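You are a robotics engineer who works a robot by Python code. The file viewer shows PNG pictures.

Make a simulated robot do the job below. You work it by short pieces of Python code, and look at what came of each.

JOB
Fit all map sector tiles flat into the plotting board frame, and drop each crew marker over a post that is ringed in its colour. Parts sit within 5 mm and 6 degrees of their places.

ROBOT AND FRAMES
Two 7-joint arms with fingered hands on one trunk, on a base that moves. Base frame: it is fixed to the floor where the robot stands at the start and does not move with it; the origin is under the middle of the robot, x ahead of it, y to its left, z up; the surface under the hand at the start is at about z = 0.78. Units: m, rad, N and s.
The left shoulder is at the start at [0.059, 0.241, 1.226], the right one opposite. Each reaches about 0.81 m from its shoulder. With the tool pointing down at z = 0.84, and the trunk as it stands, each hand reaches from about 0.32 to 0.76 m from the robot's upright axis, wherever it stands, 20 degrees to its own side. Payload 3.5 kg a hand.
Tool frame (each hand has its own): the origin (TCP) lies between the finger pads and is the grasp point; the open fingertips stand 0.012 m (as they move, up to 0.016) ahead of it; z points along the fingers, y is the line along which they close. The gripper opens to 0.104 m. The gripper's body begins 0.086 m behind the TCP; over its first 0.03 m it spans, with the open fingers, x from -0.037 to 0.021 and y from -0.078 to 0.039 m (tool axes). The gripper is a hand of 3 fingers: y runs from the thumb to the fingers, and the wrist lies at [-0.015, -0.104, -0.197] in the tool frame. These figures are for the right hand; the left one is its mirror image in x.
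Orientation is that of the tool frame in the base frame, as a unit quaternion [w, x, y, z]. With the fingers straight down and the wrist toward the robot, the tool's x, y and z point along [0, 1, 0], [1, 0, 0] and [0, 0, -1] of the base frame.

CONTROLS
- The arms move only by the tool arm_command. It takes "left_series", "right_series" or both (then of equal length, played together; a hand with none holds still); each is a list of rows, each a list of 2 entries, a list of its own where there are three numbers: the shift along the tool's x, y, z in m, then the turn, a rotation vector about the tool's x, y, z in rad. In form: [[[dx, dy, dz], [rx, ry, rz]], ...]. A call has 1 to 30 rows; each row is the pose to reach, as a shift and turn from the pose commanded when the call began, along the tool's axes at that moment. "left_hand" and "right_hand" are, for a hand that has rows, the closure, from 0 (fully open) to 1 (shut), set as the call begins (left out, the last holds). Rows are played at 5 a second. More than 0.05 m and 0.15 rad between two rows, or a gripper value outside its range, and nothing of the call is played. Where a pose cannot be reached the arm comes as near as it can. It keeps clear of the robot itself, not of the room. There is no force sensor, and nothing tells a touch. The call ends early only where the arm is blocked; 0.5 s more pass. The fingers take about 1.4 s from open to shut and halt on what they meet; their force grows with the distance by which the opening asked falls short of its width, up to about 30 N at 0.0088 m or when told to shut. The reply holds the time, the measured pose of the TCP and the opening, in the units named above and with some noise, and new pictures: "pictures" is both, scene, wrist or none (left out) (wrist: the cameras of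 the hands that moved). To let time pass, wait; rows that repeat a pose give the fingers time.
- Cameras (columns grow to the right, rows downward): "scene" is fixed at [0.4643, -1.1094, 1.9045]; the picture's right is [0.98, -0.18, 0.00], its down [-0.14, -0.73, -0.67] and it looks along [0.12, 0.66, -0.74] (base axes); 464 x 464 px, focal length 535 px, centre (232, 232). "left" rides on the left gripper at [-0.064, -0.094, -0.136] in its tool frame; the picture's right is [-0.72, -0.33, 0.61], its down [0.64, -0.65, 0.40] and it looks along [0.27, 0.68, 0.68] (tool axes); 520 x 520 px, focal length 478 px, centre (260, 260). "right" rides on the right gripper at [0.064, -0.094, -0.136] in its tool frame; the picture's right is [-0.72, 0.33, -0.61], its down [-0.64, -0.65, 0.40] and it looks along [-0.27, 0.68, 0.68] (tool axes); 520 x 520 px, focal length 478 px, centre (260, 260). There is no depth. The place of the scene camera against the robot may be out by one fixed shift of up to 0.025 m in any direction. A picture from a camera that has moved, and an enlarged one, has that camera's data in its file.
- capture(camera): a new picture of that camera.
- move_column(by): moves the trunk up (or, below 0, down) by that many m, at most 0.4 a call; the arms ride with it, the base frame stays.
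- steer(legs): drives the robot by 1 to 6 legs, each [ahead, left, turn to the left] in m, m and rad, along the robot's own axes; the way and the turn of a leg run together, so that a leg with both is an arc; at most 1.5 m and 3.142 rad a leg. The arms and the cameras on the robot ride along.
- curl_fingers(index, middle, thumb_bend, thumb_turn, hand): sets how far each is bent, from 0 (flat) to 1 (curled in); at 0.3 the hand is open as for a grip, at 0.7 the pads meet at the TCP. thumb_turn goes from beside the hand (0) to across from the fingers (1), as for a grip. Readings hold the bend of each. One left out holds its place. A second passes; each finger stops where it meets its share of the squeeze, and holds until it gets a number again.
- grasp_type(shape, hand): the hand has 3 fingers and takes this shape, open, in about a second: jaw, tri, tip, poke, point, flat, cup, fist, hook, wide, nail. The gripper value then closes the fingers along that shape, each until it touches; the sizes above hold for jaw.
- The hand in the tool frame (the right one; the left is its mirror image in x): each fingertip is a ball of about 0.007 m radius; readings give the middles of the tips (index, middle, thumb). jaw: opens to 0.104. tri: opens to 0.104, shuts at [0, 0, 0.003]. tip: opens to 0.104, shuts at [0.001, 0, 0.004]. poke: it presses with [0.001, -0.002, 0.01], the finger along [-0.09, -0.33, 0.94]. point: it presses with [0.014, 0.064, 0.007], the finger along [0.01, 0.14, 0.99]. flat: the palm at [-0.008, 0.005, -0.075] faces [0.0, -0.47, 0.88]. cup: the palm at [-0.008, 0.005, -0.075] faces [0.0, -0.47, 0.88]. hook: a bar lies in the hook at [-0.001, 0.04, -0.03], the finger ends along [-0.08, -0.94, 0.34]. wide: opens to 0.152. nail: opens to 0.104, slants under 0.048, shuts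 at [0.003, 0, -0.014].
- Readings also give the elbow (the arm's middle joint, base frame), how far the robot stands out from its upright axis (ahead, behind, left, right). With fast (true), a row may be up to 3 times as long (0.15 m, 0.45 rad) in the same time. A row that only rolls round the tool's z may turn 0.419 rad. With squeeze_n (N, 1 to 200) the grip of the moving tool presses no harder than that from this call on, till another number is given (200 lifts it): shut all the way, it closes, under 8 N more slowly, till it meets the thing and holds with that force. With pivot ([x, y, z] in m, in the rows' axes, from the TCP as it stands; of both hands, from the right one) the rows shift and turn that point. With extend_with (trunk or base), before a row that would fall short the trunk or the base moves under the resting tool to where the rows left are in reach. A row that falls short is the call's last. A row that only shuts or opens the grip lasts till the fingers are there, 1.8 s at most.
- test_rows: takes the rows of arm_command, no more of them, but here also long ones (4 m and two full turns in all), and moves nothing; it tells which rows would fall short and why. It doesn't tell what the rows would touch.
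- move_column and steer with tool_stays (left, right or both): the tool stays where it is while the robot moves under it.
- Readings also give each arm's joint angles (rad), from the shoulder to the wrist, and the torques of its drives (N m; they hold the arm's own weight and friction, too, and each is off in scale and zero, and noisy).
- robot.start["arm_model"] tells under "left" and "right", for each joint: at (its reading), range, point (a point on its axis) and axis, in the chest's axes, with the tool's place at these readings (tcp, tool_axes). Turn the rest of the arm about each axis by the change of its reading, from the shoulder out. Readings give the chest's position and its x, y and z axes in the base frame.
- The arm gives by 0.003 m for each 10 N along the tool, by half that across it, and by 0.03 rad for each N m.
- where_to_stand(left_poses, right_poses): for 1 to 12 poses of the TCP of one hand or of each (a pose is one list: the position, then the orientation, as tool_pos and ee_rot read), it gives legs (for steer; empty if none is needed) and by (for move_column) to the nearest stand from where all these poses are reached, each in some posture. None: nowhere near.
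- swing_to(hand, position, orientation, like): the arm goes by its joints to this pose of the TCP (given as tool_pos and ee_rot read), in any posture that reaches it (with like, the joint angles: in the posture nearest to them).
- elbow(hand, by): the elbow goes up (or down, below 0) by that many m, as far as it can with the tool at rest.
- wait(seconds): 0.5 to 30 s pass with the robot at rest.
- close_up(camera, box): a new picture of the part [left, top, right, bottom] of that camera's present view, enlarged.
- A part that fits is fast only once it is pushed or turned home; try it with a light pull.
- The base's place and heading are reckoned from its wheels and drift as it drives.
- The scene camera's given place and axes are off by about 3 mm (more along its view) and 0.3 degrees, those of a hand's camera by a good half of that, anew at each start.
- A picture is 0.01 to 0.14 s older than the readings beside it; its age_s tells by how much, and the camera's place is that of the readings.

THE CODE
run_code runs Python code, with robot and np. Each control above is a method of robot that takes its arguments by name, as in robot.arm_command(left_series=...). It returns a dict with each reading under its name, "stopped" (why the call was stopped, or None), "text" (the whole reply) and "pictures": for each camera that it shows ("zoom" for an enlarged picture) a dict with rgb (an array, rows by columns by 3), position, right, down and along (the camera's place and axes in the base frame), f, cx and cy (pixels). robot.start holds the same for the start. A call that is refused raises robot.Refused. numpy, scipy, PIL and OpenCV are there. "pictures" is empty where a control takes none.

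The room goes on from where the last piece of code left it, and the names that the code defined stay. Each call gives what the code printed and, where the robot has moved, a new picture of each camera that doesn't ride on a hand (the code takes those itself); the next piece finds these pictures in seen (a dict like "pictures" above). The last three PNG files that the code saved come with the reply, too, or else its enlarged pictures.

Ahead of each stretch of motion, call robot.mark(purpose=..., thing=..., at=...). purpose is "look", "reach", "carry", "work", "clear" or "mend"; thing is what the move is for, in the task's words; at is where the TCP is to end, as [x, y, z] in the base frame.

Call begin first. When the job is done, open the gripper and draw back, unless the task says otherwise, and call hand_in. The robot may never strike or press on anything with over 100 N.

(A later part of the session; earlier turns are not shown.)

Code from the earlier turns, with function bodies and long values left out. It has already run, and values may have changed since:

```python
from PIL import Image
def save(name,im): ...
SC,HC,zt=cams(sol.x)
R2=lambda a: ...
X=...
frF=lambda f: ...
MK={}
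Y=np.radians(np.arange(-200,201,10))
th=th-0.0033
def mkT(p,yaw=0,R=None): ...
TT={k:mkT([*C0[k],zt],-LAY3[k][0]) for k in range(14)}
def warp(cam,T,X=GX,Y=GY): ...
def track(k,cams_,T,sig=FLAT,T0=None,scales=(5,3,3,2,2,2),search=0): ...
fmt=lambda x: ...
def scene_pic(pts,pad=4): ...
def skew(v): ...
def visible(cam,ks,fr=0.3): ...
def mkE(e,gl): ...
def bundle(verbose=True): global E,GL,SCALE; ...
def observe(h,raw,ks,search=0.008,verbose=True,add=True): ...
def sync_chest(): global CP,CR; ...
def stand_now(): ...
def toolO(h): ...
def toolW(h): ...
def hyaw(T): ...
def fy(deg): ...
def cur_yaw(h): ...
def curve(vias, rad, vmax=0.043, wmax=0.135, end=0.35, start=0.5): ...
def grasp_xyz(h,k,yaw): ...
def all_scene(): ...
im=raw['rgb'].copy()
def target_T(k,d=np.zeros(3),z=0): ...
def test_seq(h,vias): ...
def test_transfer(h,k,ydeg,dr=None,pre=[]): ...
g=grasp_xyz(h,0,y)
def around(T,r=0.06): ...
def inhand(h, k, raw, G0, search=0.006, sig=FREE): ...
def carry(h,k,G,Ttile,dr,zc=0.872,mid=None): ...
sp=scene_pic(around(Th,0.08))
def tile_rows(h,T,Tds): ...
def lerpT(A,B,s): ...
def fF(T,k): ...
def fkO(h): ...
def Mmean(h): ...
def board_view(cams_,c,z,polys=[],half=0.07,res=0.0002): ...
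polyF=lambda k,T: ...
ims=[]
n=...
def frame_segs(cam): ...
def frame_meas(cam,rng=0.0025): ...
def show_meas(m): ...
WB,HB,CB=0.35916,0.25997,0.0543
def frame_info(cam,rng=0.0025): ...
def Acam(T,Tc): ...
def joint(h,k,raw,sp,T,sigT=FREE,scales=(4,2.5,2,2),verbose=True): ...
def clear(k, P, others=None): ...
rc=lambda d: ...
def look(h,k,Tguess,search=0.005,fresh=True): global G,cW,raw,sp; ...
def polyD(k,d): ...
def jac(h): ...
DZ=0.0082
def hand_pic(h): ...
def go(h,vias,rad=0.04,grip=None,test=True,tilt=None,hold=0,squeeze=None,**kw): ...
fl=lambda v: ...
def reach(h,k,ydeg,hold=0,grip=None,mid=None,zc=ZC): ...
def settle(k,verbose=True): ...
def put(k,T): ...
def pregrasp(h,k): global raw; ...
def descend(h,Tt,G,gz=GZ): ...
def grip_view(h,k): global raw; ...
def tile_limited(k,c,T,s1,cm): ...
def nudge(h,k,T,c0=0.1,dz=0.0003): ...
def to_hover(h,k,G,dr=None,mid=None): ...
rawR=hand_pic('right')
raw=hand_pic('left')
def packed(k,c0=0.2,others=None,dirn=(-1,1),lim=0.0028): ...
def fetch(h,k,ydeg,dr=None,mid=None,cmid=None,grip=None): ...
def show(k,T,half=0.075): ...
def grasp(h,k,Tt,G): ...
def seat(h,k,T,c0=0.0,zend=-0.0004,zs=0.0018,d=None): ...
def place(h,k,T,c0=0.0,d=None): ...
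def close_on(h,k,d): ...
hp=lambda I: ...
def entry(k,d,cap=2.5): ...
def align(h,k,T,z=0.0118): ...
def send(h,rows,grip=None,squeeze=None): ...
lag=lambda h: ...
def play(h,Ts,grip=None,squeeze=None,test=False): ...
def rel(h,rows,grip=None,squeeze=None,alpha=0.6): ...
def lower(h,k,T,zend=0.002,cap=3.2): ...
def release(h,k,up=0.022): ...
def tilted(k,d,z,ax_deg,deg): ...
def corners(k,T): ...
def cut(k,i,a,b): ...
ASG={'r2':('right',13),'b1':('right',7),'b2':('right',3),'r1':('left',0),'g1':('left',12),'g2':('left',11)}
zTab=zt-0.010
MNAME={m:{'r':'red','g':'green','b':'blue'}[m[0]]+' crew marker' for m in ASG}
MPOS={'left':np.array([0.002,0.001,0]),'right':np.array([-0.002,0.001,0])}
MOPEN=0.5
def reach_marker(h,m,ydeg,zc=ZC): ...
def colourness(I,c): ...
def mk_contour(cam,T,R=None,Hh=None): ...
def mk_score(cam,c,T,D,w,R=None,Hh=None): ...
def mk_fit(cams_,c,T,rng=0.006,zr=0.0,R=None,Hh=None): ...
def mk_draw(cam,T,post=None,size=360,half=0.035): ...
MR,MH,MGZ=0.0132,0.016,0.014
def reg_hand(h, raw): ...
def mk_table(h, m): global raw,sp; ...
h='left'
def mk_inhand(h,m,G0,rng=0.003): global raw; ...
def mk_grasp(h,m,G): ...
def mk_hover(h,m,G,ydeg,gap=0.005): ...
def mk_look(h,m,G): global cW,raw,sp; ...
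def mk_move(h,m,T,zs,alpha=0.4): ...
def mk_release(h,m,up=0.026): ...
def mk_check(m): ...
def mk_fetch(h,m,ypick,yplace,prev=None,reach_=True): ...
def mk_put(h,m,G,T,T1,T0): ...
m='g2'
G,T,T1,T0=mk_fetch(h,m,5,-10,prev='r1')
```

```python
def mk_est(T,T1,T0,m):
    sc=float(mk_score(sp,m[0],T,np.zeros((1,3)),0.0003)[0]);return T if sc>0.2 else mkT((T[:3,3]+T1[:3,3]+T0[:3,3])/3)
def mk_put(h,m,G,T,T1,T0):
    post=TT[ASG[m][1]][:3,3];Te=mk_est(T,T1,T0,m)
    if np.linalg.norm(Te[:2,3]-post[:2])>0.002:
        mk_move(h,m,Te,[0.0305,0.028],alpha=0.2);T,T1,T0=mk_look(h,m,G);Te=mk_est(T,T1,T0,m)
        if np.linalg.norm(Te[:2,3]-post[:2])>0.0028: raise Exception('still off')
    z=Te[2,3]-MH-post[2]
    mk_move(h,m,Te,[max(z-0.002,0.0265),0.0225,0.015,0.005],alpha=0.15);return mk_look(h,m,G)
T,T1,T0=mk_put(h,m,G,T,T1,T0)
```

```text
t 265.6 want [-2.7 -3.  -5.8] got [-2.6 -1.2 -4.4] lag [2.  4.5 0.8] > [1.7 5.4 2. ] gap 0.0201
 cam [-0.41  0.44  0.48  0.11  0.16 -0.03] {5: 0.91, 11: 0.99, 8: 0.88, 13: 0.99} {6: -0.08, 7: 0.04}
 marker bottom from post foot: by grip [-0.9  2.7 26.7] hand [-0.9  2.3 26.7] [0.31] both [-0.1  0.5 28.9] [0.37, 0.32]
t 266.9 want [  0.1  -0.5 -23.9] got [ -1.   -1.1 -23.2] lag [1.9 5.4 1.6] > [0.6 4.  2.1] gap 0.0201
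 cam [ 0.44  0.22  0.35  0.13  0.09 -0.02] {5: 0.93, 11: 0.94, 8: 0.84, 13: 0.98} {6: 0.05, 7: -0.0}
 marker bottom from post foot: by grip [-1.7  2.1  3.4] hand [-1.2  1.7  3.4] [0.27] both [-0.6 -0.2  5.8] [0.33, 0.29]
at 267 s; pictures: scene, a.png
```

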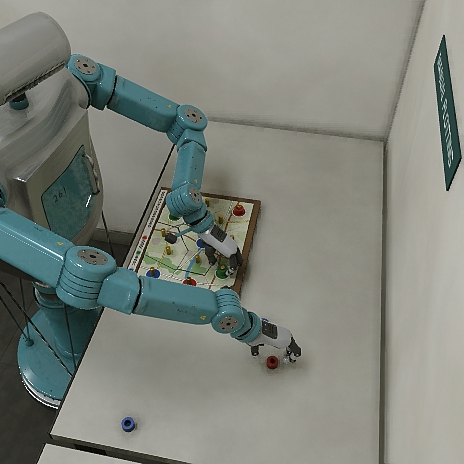

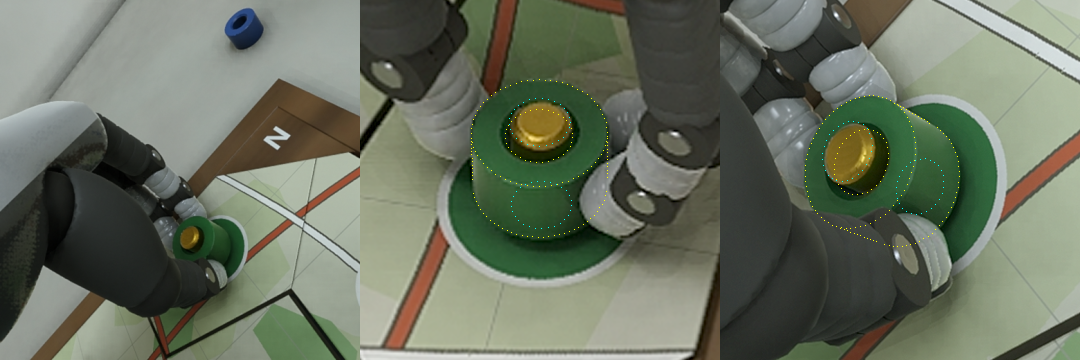

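```python
mk_release(h,m)
rest=np.r_[frF([-0.08,0.16]),0.97];p=toolW(h)[:3,3]
robot.mark(purpose='clear',thing=MNAME[m],at=fl(rest))
go(h,[[*p[:2],0.91,cur_yaw(h)],[*rest,fy(-15)]],rad=0.05)
for j in (0,1,5,9,2): settle(j)
h='right';m='r2';G,T,T1,T0=mk_fetch(h,m,10,10,prev='g2',reach_=False)
```

```text
t 269.2 want [ 0.  0. 26.] got [-0.6  0.4 25.9] lag [1.1 3.5 2. ] > [0.4 3.9 1.9] gap 0.0512
t 272.0 rows 12 err [ 3.21 -0.59  2.77  0.19 -0.17  0.3 ] gap 0.0513 q [ 1.18  1.68 -1.08  2.26  1.24 -0.93  0.58] elbow [-0.277 -0.161  1.189]
placed 0 [ 0.58  0.1   0.    0.   -0.   -0.01] shift [0.01 0.02 0.  ] [(0.99, 0.75)] clear {'w3': 0.66, 'w4': 0.98, 9: -0.39, 1: -1.16, 5: -1.27}
placed 1 [-0.3   1.18  0.   -0.    0.   -0.01] shift [-0.79 -0.37 -0.1 ] [(0.98, 0.82)] clear {0: -0.2, 9: 1.13, 5: -0.25, 4: -0.17, 7: -0.76}
placed 5 [-0.84  0.84 -0.    0.   -0.   -0.04] shift [-0.36 -0.83  0.02] [(0.98, 0.84)] clear {'w3': -0.05, 0: -0.36, 1: 0.49, 7: 1.02, 11: 2.4, 8: -0.03}
placed 9 [-0.81  1.52 -0.   -0.   -0.   -0.09] shift [-0.18  0.05  0.02] [(0.98, 0.85)] clear {'w4': -0.25, 0: -0.19, 2: -0.24, 1: 1.25, 4: 0.08, 12: 1.37}
placed 2 [-0.72  2.85  0.    0.   -0.   -0.02] shift [ 0.22  0.62 -0.06] [(0.99, 0.79)] clear {'w0': 3.67, 'w4': -0.25, 9: -0.16, 12: 0.03}
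placed 11 [ 0.04  0.34 -0.   -0.   -0.   -0.13] shift [ 0.12  0.48 -0.01] [(0.98, 0.82)] clear {'w2': 0.93, 'w3': 0.22, 5: 1.91, 7: 5.92, 8: 1.69, 13: 0.18}
  g2 on 11 [-0.9  0.2] [0.38]
reading vs camera [ 2.51 -1.55 -1.24 -0.17  0.05  0.15]
 marker shift scene [0.1 0. ] [0.43] hand [ 0.3 -0.3] [0.46] top in tool [ 0.2  3.  29.2]
t 273.0 want [ -2.5   1.6 -31.2] got [ -5.1   0.9 -30.9] lag [ 1.5 -1.1 -1.3] > [-1.5 -1.5 -0.6] gap 0.0492
 top in tool [-3.8 -0.4 -1.7] [0.43] tips [[6.3, 33.1], [-11.0, 33.0], [-0.5, -33.5]] their centre [-2.2  0.3] gap 0.0492
t 273.8 want [0. 0. 0.] got [-0.5 -1.4 -0.3] lag [-1.  -0.3 -0.2] > [-1.4 -1.7 -0.5] gap 0.0243
 top in tool [-3.8  0.9 -1.7] [0.32] tips [[6.0, 19.5], [-10.6, 20.3], [0.0, -18.8]] their centre [-3.2  1.3] gap 0.0243
t 276.4 rows 11 err [-1.04  0.71 -3.46  0.07  0.06  0.2 ] gap 0.0212 q [ 1.72  0.34 -2.07  2.03  0.62 -1.16  1.77] elbow [0.605 0.032 1.159]
reading vs camera [ 3.18 -2.97 -1.51 -0.24 -0.05  0.04]
 cam [ 0.43  0.24  0.56 -0.09  0.11 -0.09] {5: 0.96, 7: 0.98, 11: 0.98, 8: 0.94, 13: 0.94} {6: -0.1, 7: -0.03}
 marker bottom from post foot: by grip [ 0.5  0.5 27. ] hand [ 0.8  1.8 27. ] [0.3] both [ 0.6  1.  27.7] [0.29, 0.34]
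at 276 s; pictures: scene, a.png
```

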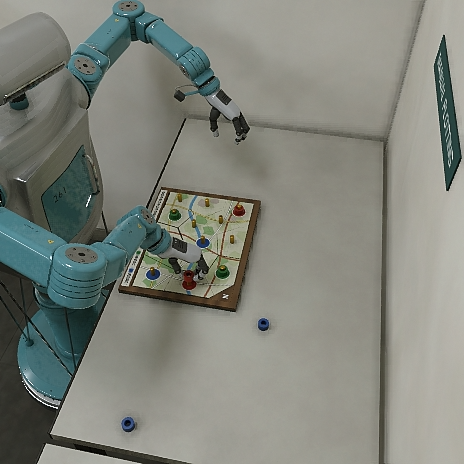

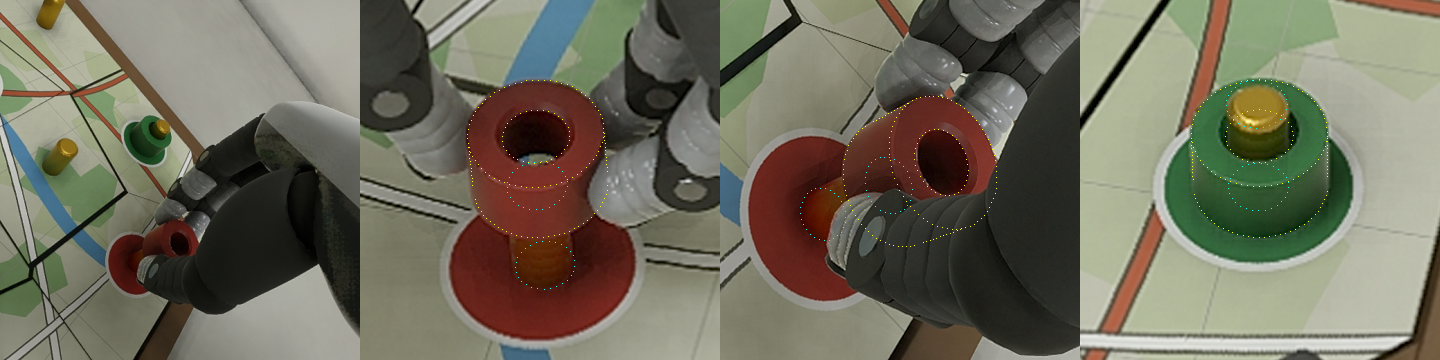

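```python
T,T1,T0=mk_put(h,m,G,T,T1,T0)
```

```text
t 277.6 want [ -0.6  -1.  -22.7] got [ -1.5  -2.  -21.9] lag [ 0.3  0.1 -4.2] > [-0.6 -1.  -2.8] gap 0.0212
 cam [ 0.04  0.21  0.23 -0.09  0.1  -0.05] {5: 0.94, 7: 0.98, 11: 0.95, 8: 0.96, 13: 0.77} {6: -0.08, 7: -0.02}
 marker bottom from post foot: by grip [-0.2 -1.9  5.1] hand [-0.1 -0.7  5.1] [0.29] both [-0.3 -1.4  5.9] [0.28, 0.3]
at 278 s; pictures: scene, a.png
```

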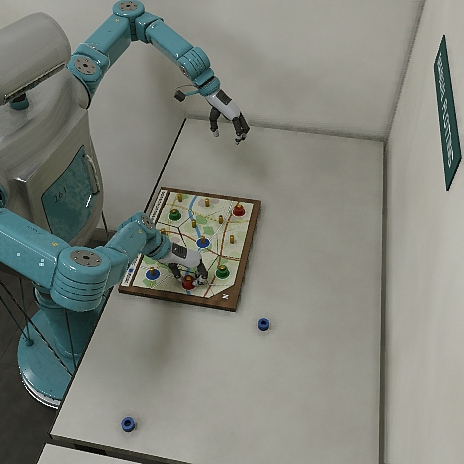

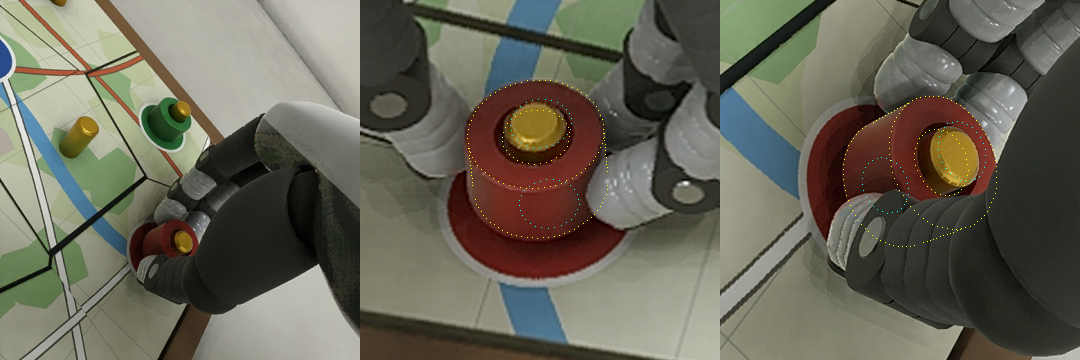

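```python
mk_hover.__defaults__=(0.007,)
mk_release(h,m);m='b1';G,T,T1,T0=mk_fetch(h,m,15,20,prev='r2')
```

```text
t 279.9 want [ 0.  0. 26.] got [ 1.3 -0.5 24.7] lag [ 0.  -1.1 -2.5] > [ 1.2 -1.6 -3.8] gap 0.0512
t 282.2 rows 9 err [-1.45 -0.69 -3.72  0.13 -0.18 -0.32] gap 0.0512 q [ 1.66  0.23 -2.09  1.05  1.31 -0.53  0.76] elbow [0.575 0.041 1.142]
tile 13 not seen well [(-0.0, 0.5)]
  r2 on 13 [ 3.5 -1.5] [0.0]
 marker shift scene [-0.1  0. ] [0.36] hand [ 0.6 -1.4] [0.37] top in tool [-2.7  2.2 26.9]
t 283.2 want [  0.3   1.4 -28.9] got [ -0.5   0.7 -27.1] lag [ 0.8 -0.2 -3.1] > [-0.3 -0.8 -0.4] gap 0.0513
 top in tool [-1.9  1.7 -0.2] [0.35] tips [[5.7, 32.3], [-10.9, 32.8], [0.1, -34.1]] their centre [-3.6 -0.4] gap 0.0513
t 284.3 want [0. 0. 0.] got [-0.8 -1.7 -1.2] lag [ 0.3 -0.2 -0.7] > [-0.5 -1.9 -1.9] gap 0.0224
 top in tool [-2.5  0.9 -0.2] [0.26] tips [[6.1, 16.1], [-11.1, 15.8], [-0.2, -19.0]] their centre [-2.2 -0.5] gap 0.0224
t 287.1 rows 11 err [ 0.2   0.57 -0.77 -0.1  -0.25 -0.05] gap 0.021 q [ 1.6  -0.04 -1.9   1.69  0.71 -1.18  1.56] elbow [0.495 0.047 1.128]
 cam [-0.16 -0.44 -0.54 -0.09 -0.06 -0.05] {0: 0.98, 9: 0.97, 1: 0.96, 5: 0.87, 4: 0.95, 7: 0.94, 11: 0.99, 8: 0.96} {7: -0.05}
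 marker bottom from post foot: by grip [ 0.6  1.2 30.8] hand [ 0.2  2.3 30.8] [0.29] both [-0.6 -0.5 33.7] [0.3, 0.2]
at 287 s; pictures: scene, a.png
```

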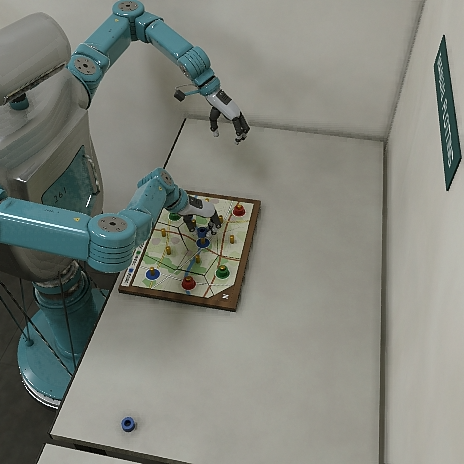

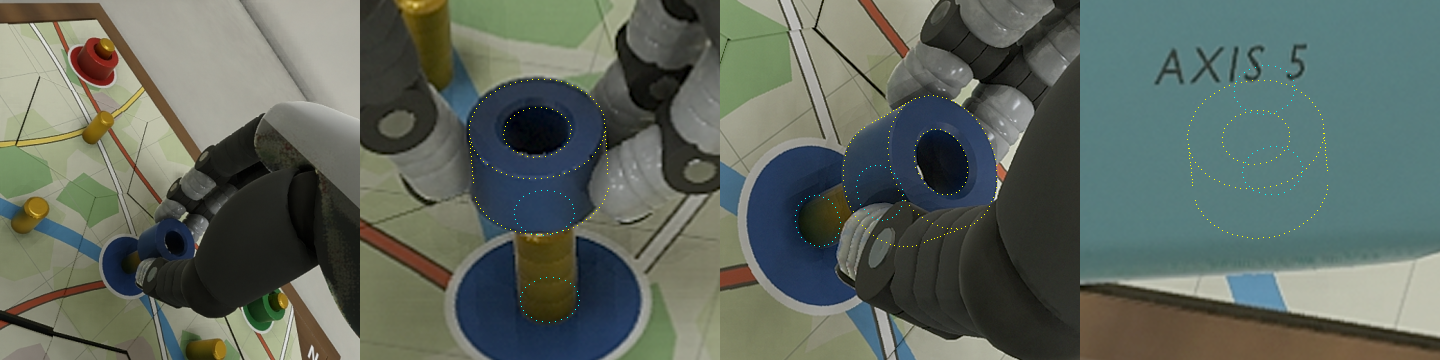

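```python
settle(7);settle(13);settle(3);T,T1,T0=mk_look(h,m,G)
T,T1,T0=mk_put(h,m,G,T,T,T)
```

```text
placed 7 [-2.1   0.31  0.   -0.    0.   -0.14] shift [-0.36 -0.26  0.02] [(0.98, 0.67)] clear {1: -0.32, 5: 1.35, 4: -0.23, 10: 2.68, 11: 5.57, 6: 1.72, 8: 0.16}
placed 13 [-0.4  -0.6  -0.   -0.   -0.   -0.01] shift [-1.62  0.39  0.14] [(0.99, 0.81)] clear {'w1': 0.87, 'w2': 1.86, 11: 1.57, 6: 0.92, 8: 3.85, 3: -0.85}
placed 3 [-0.21  0.36  0.   -0.    0.   -0.01] shift [-0.89  0.36 -0.17] [(0.98, 0.86)] clear {'w0': 0.94, 'w1': 0.67, 6: 2.0, 8: 8.7, 13: 0.2}
 cam [-0.34 -0.65 -0.46 -0.06 -0.07 -0.02] {0: 0.98, 9: 0.96, 1: 0.97, 5: 0.87, 4: 0.96, 7: 0.97, 11: 0.98, 8: 0.96} {7: -0.04}
 marker bottom from post foot: by grip [ 0.3  1.3 30.9] hand [-0.   2.5 30.9] [0.3] both [-0.9 -0.5 33.7] [0.29, 0.22]
t 288.3 want [  0.9   0.5 -28.7] got [  2.3  -2.8 -28.7] lag [-0.2  0.6 -1.4] > [ 1.3 -2.6 -1.2] gap 0.0213
 cam [ 0.08  0.09 -0.41 -0.05 -0.05 -0.03] {0: 0.98, 9: 0.98, 1: 0.96, 5: 0.92, 4: 0.75, 11: 0.99, 8: 0.95} {7: -0.05}
 marker bottom from post foot: by grip [ 2.1 -0.7  2.6] hand [0.9 0.1 2.6] [0.17] both [ 0.5 -2.7  5.5] [0.22, 0.15]
at 288 s; pictures: scene, a.png
```

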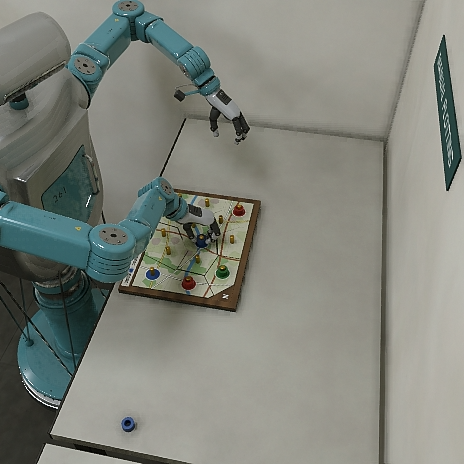

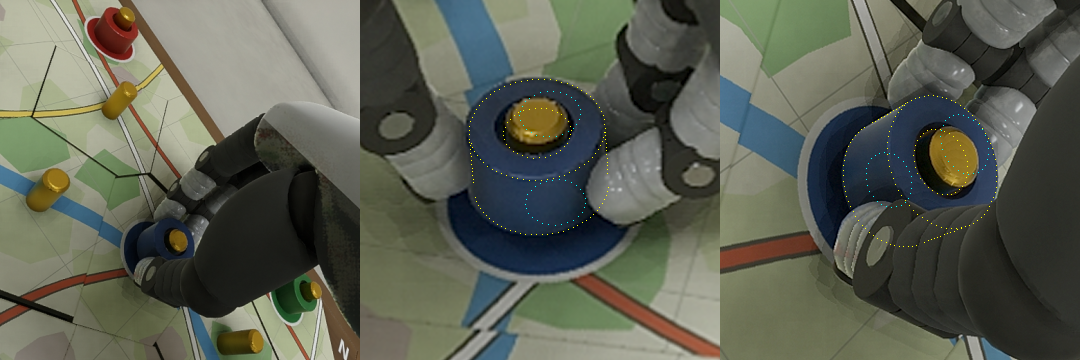

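```python
mk_release(h,m);m='b2';reach_marker(h,m,45)
for j in (3,13,6): settle(j)
G,T,T1,T0=mk_fetch(h,m,45,50,prev='b1',reach_=False)
```

```text
t 290.5 want [ 0.  0. 26.] got [-1.2 -1.3 25.6] lag [ 1.6 -1.9 -0.8] > [ 0.3 -3.3 -1.1] gap 0.051
t 294.2 rows 16 err [-2.3  -0.09 -1.43  0.08 -0.07 -0.03] gap 0.051 q [ 1.63  1.38 -2.01  1.61  2.21 -0.62 -1.13] elbow [ 0.799 -0.203  1.157]
placed 3 [-0.21  0.36  0.   -0.    0.   -0.01] shift [0. 0. 0.] [(0.98, 0.86)] clear {'w0': 0.94, 'w1': 0.67, 6: 2.0, 8: 8.7, 13: 0.2}
placed 13 [-0.41 -0.59 -0.   -0.   -0.   -0.01] shift [ 0.01  0.   -0.  ] [(0.98, 0.82)] clear {'w1': 0.87, 'w2': 1.86, 11: 1.56, 6: 0.91, 8: 3.84, 3: 0.21}
placed 6 [-1.12 -0.45  0.   -0.   -0.    0.08] shift [-0.58 -0.03 -0.03] [(0.95, 0.85)] clear {'w0': 0.28, 4: 4.03, 7: 2.3, 10: 0.02, 8: 1.8, 13: 1.0, 3: 1.61}
placed 7 [-1.59 -2.46  0.   -0.    0.   -0.47] shift [-2.76  0.56 -0.32] [(0.99, 0.74)] clear {1: 1.06, 5: 3.99, 4: -1.67, 10: 0.23, 11: 7.92, 6: -0.32, 8: -0.49}
  b1 on 7 [-0.3 -0.5] [0.35]
reading vs camera [ 4.   -1.34 -2.43 -0.21 -0.05 -0.06]
 marker shift scene [ 0. -0.] [0.35] hand [ 0.3 -1. ] [0.43] top in tool [-2.6  1.8 27.8]
t 295.3 want [ -0.2   1.1 -29.8] got [ -1.9   0.9 -28.9] lag [ 1.  -0.4 -2.2] > [-1.  -0.4 -0.5] gap 0.0512
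 top in tool [-2.6  1.3 -1. ] [0.37] tips [[5.8, 32.9], [-11.4, 33.0], [-0.1, -33.9]] their centre [-3.  0.] gap 0.0512
t 296.1 want [0. 0. 0.] got [ 0.7 -1.   0.5] lag [-0.1 -0.1 -0.7] > [ 0.6 -1.1 -0.2] gap 0.0227
 top in tool [-1.9  0.9 -1. ] [0.33] tips [[6.5, 18.1], [-12.1, 17.7], [0.3, -20.1]] their centre [-2.4 -0.1] gap 0.0227
t 299.1 rows 13 err [-2.7   1.34  1.94  0.26  0.22  0.21] gap 0.0201 q [ 1.5   0.61 -1.89  2.32  0.58 -0.97  1.02] elbow [ 0.677 -0.016  1.106]
reading vs camera [ 2.52 -0.09 -2.24 -0.08 -0.18  0.16]
 cam [-0.05 -0.46  0.34 -0.06  0.01 -0.12] {0: 0.98, 9: 0.98, 1: 0.98, 5: 0.98, 7: 0.96, 12: 0.98, 10: 0.99, 6: 0.93, 3: 0.94} {8: 0.01, 6: -0.08, 7: -0.05}
 marker bottom from post foot: by grip [ 0.2 -1.4 34.3] hand [ 0.7 -1.1 34.3] [0.22] both [ 1.3 -2.7 36. ] [0.22, 0.28]
at 299 s; pictures: scene, a.png
```

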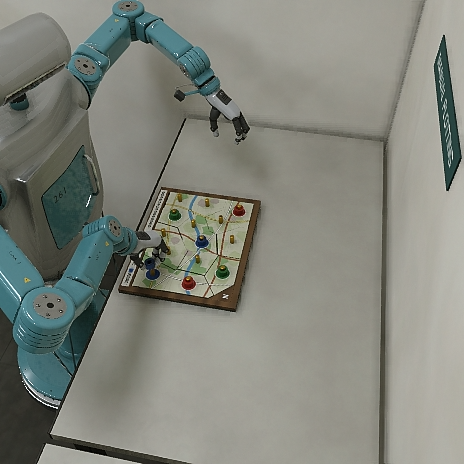

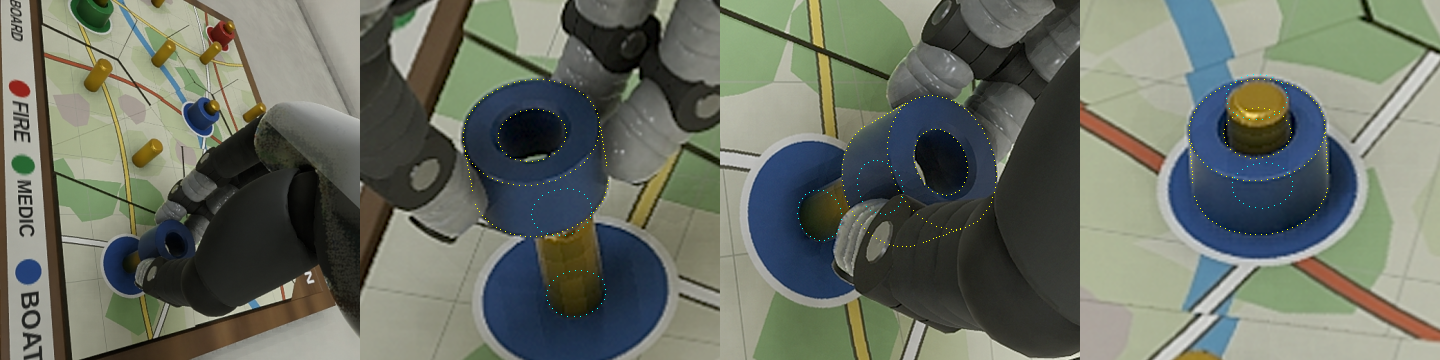

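```python
T,T1,T0=mk_put(h,m,G,T,T1,T0)
```

```text
t 299.9 want [-1.3  2.7 -8. ] got [-0.2  2.9 -9.6] lag [-0.5 -2.   1.4] > [ 0.7 -1.4 -0.6] gap 0.0192
 cam [-1.04 -0.4  -0.41 -0.08 -0.07 -0.04] {0: 0.98, 9: 0.98, 1: 0.98, 5: 0.98, 7: 0.98, 12: 0.98, 10: 0.99, 6: 0.92, 3: 0.93} {6: -0.08, 7: -0.05}
 marker bottom from post foot: by grip [-0.4  0.9 24.4] hand [ 0.5  1.2 24.4] [0.21] both [ 1.  -0.3 26. ] [0.22, 0.26]
t 301.1 want [ -1.    0.3 -21. ] got [  0.2   0.9 -21.7] lag [ 0.1 -1.2 -0.3] > [ 1.2 -0.5 -1. ] gap 0.0192
 cam [-1.02  0.09 -0.16 -0.01 -0.09  0.04] {0: 0.98, 1: 0.98, 5: 0.99, 7: 0.98, 12: 0.98, 10: 0.99, 6: 0.92, 13: 0.98, 3: 0.93} {6: -0.08, 7: -0.12}
 marker bottom from post foot: by grip [-1.4  1.9  2.8] hand [-0.5  1.6  2.8] [0.16] both [0.1 0.7 4.1] [0.17, 0.23]
at 301 s; pictures: scene, a.png
```

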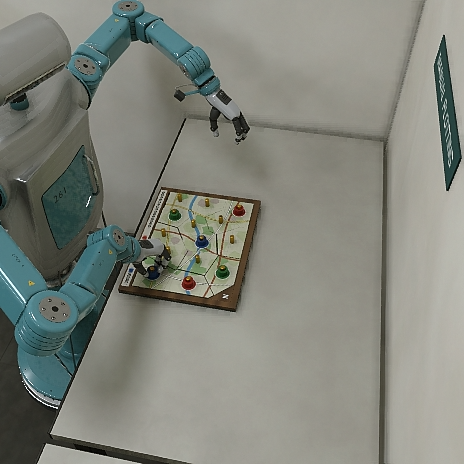

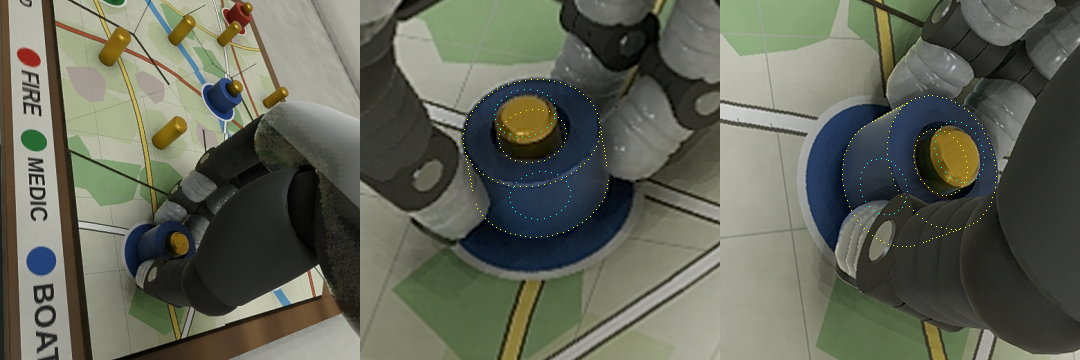

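```python
mk_release(h,m)
rest=np.r_[frF([0.55,0.0]),0.95];p=toolW(h)[:3,3]
robot.mark(purpose='clear',thing=MNAME[m],at=fl(rest))
go(h,[[*p[:2],0.90,cur_yaw(h)],[*rest,fy(55)]],rad=0.05)
SF=scene_pic([[*frF([u,v]),zt] for u in (-0.03,0.39) for v in (-0.04,0.29)])
show_meas(frame_meas(SF,0.004))
for j in range(14):
    T,sd,q=track(j,[SF],TT[j],search=0.005);TT[j]=T
rawR=hand_pic('right');cR=reg_hand('right',rawR)
vis=visible(cR,range(14),0.2)
for j in range(14):
    Tf,sd,q=track(j,[SF]+([cR] if j in vis else []),TT[j],sig=np.array([.003,.003,.003 if j in vis else 1e-4,.05,.05,.05]),scales=(2.5,2,2))
    f=fF(TT[j],j);print(j,'offset %.1f mm'%np.hypot(*f[:2]),f[[0,1,5]],'z,tilt',fF(Tf,j)[2:5],'+-',fmt(sd)[2:5],q,'min clear %.2f'%min(clear(j,polyF(j,TT[j])).values()))
ims=[]
for m_,(h_,j) in ASG.items():
    T0=mkT(TT[j][:3,3]+[0,0,MH]);T,sc=mk_fit([SF],m_[0],T0,0.002);print(m_,j,np.round(1000*(T-T0)[:2,3]@R2(th),1),sc);ims.append(mk_draw(SF,T,None,size=240))
n=1440;g=(np.arange(n)+.5)*0.42/n-0.21;X,Y=np.meshgrid(g,-g[170:-150]);im,_=warp(SF,mkT([*frF([WB/2,HB/2]),zt+DZ],th),X,Y)
save('a.png',np.vstack([im,np.hstack(ims)]));save('b.png',rawR['rgb'][::1,:][:,:800])
```

```text
t 303.3 want [ 0.  0. 26.] got [ 0.5 -1.9 25.3] lag [ 0.8 -0.2 -1.1] > [ 1.4 -1.9 -1.8] gap 0.0507
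Traceback (most recent call last):
  File "code116", line 4, in <module>
    go(h,[[*p[:2],0.90,cur_yaw(h)],[*rest,fy(55)]],rad=0.05)
    ~~^^^^^^^^^^^^^^^^^^^^^^^^^^^^^^^^^^^^^^^^^^^^^^^^^^^^^^
  File "code50", line 15, in go
    r=play(h,Ts,grip,squeeze,test=test);YAW[h]=C[-1,3];return r
  File "code82", line 20, in play
    if 'every row' not in t: raise Exception(t)
                             ^^^^^^^^^^^^^^^^^^
Exception: right hand would fall short: row 4, 5, 6, 7, 8 (row 4: joint 4 at its end (1 is at the shoulder); short by 0.009 m and 0.0 rad; another posture of the arm reaches the last pose; with extend_with the robot looks for a place from which the rows are in reach)
at 303 s; pictures: scene
```

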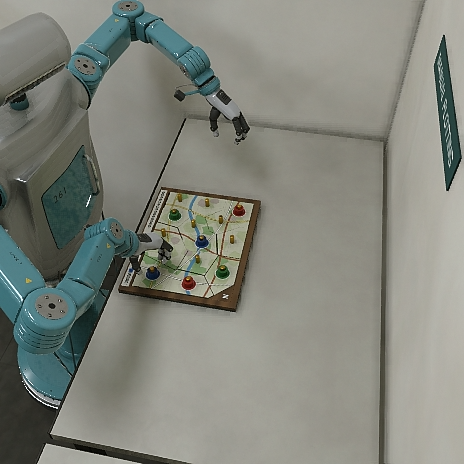

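```python
save('a.png',raw['native'])
rest=np.r_[frF([0.60,0.11]),0.93];p=toolW(h)[:3,3]
robot.mark(purpose='clear',thing=MNAME[m],at=fl(rest))
go(h,[[*p[:2],0.885,cur_yaw(h)],[*rest,fy(72)]],rad=0.04)
SF=scene_pic([[*frF([u,v]),zt] for u in (-0.03,0.39) for v in (-0.04,0.29)])
show_meas(frame_meas(SF,0.004))
for j in range(14):
    T,sd,q=track(j,[SF],TT[j],search=0.005);TT[j]=T
rawR=hand_pic('right');cR=reg_hand('right',rawR)
vis=visible(cR,range(14),0.2)
for j in range(14):
    Tf,sd,q=track(j,[SF]+([cR] if j in vis else []),TT[j],sig=np.array([.003,.003,.003 if j in vis else 1e-4,.05,.05,.05]),scales=(2.5,2,2))
    f=fF(TT[j],j);print(j,'offset %.1f mm'%np.hypot(*f[:2]),f[[0,1,5]],'z,tilt',fF(Tf,j)[2:5],'+-',fmt(sd)[2:5],q,'min clear %.2f'%min(clear(j,polyF(j,TT[j])).values()))
ims=[]
for m_,(h_,j) in ASG.items():
    T0=mkT(TT[j][:3,3]+[0,0,MH]);T,sc=mk_fit([SF],m_[0],T0,0.002);print(m_,j,np.round(1000*(T-T0)[:2,3]@R2(th),1),sc);ims.append(mk_draw(SF,T,None,size=240))
n=1440;g=(np.arange(n)+.5)*0.42/n-0.21;X,Y=np.meshgrid(g,-g[170:-150]);im,_=warp(SF,mkT([*frF([WB/2,HB/2]),zt+DZ],th),X,Y)
save('a.png',np.vstack([im,np.hstack(ims)]));save('b.png',rawR['rgb'])
```

```text
t 305.8 rows 10 err [-2.12 -0.71 -2.18  0.23 -0.34 -0.13] gap 0.0507 q [ 1.96  1.28 -2.01  1.82  2.16 -0.96 -1.08] elbow [ 0.793 -0.169  1.185]
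 edge 5 n 193 med 0.03 slope 0.40 mrad sd 0.04
 edge 8 n 150 med -0.04 slope 0.20 mrad sd 0.04
 edge 10 n 104 med 0.09 slope -0.45 mrad sd 0.12
 cam [ 0.38  0.17 -0.4   0.03 -0.03  0.01] {0: 0.92, 1: 0.94, 5: 0.98, 7: 0.95, 11: 0.95, 6: 0.94, 8: 0.96, 13: 0.97, 3: 0.97} {10: -0.1, 5: 0.07, 7: -0.08}
0 offset 0.6 mm [ 0.57  0.13 -0.03] z,tilt [0.16 0.1  0.11] +- [0.06 0.07 0.11] [(0.99, 0.75), (0.94, 0.46)] min clear -0.36
1 offset 1.2 mm [-0.33  1.2  -0.  ] z,tilt [ 0.05 -0.07  0.  ] +- [0.05 0.09 0.07] [(0.98, 0.82), (0.94, 0.59)] min clear -0.23
2 offset 2.9 mm [-0.72  2.84 -0.02] z,tilt [ 0.   -0.02 -0.07] +- [0.1  0.14 0.14] [(0.99, 0.79)] min clear -0.25
3 offset 0.4 mm [-0.22  0.35  0.  ] z,tilt [-0.12  0.01  0.04] +- [0.05 0.05 0.05] [(0.97, 0.8), (0.97, 0.69)] min clear 0.21
4 offset 1.9 mm [-1.88  0.43 -0.28] z,tilt [ 0.   -0.11 -0.07] +- [0.1  0.17 0.16] [(0.98, 0.8)] min clear -0.41
5 offset 1.2 mm [-0.84  0.87 -0.05] z,tilt [ 0.02  0.05 -0.03] +- [0.05 0.06 0.08] [(0.98, 0.84), (0.98, 0.76)] min clear -0.36
6 offset 1.2 mm [-1.12 -0.45  0.07] z,tilt [-0.09  0.03 -0.03] +- [0.07 0.07 0.1 ] [(0.95, 0.85), (0.94, 0.57)] min clear -0.33
7 offset 2.9 mm [-1.57 -2.46 -0.47] z,tilt [ 0.04 -0.03 -0.02] +- [0.04 0.06 0.07] [(0.99, 0.74), (0.96, 0.62)] min clear -0.41
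8 offset 2.3 mm [-2.3   0.34 -0.39] z,tilt [ 0.02 -0.04 -0.02] +- [0.06 0.08 0.07] [(0.99, 0.85), (0.96, 0.82)] min clear 0.48
9 offset 1.7 mm [-0.8   1.54 -0.12] z,tilt [-0.   -0.03 -0.12] +- [0.1  0.11 0.12] [(0.98, 0.85)] min clear -0.26
10 offset 0.5 mm [ 0.18 -0.46  0.02] z,tilt [ 0.   -0.07 -0.07] +- [0.1  0.12 0.13] [(0.99, 0.85)] min clear -0.01
11 offset 0.3 mm [ 0.04  0.34 -0.12] z,tilt [ 0.01 -0.01 -0.06] +- [0.04 0.04 0.06] [(0.99, 0.87), (0.96, 0.75)] min clear 0.23
12 offset 1.7 mm [-1.54  0.66  0.01] z,tilt [ 0.   -0.09 -0.15] +- [0.1  0.15 0.12] [(0.99, 0.74)] min clear 0.04
13 offset 0.7 mm [-0.4  -0.58 -0.02] z,tilt [-0.02  0.03 -0.05] +- [0.04 0.07 0.07] [(0.98, 0.82), (0.97, 0.76)] min clear 0.21
r2 13 [-0.2 -0.8] [0.38]
b1 7 [-0.4 -0.5] [0.35]
b2 3 [-0.1  0.1] [0.35]
r1 0 [-0.2 -0.1] [0.35]
g1 12 [ 0.3 -0.6] [0.34]
g2 11 [-0.9  0.1] [0.39]
at 306 s; pictures: scene, a.png, b.png
```

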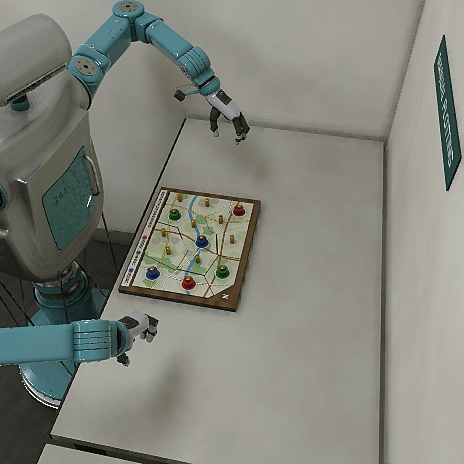

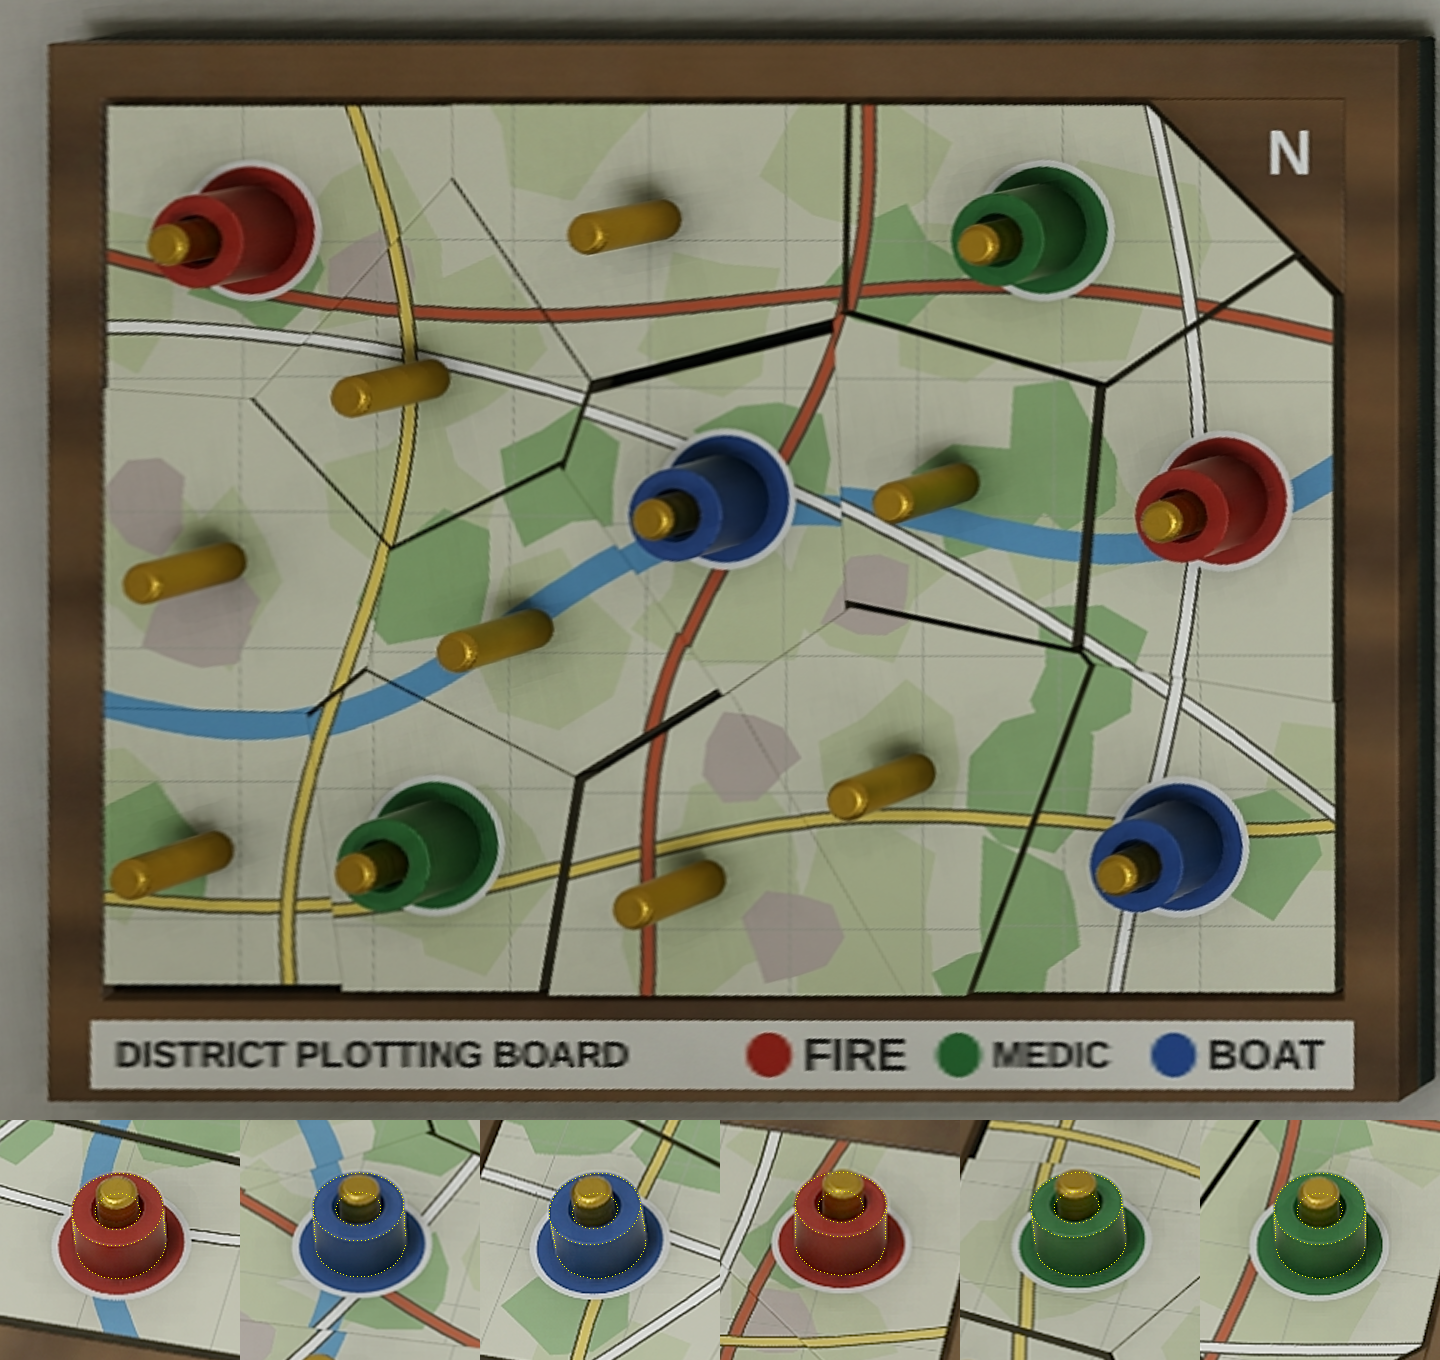

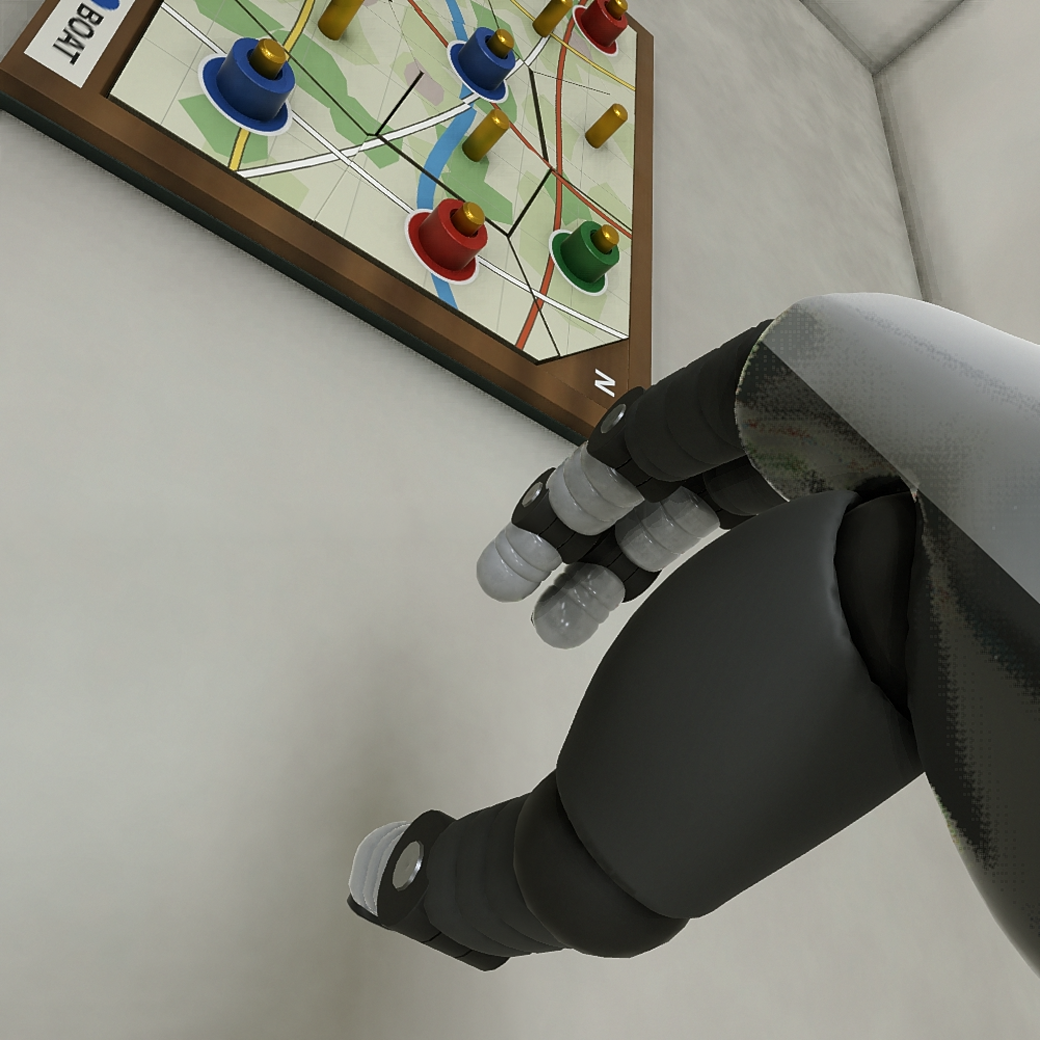

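Request:
hand_in()

```text
Handed in.
```

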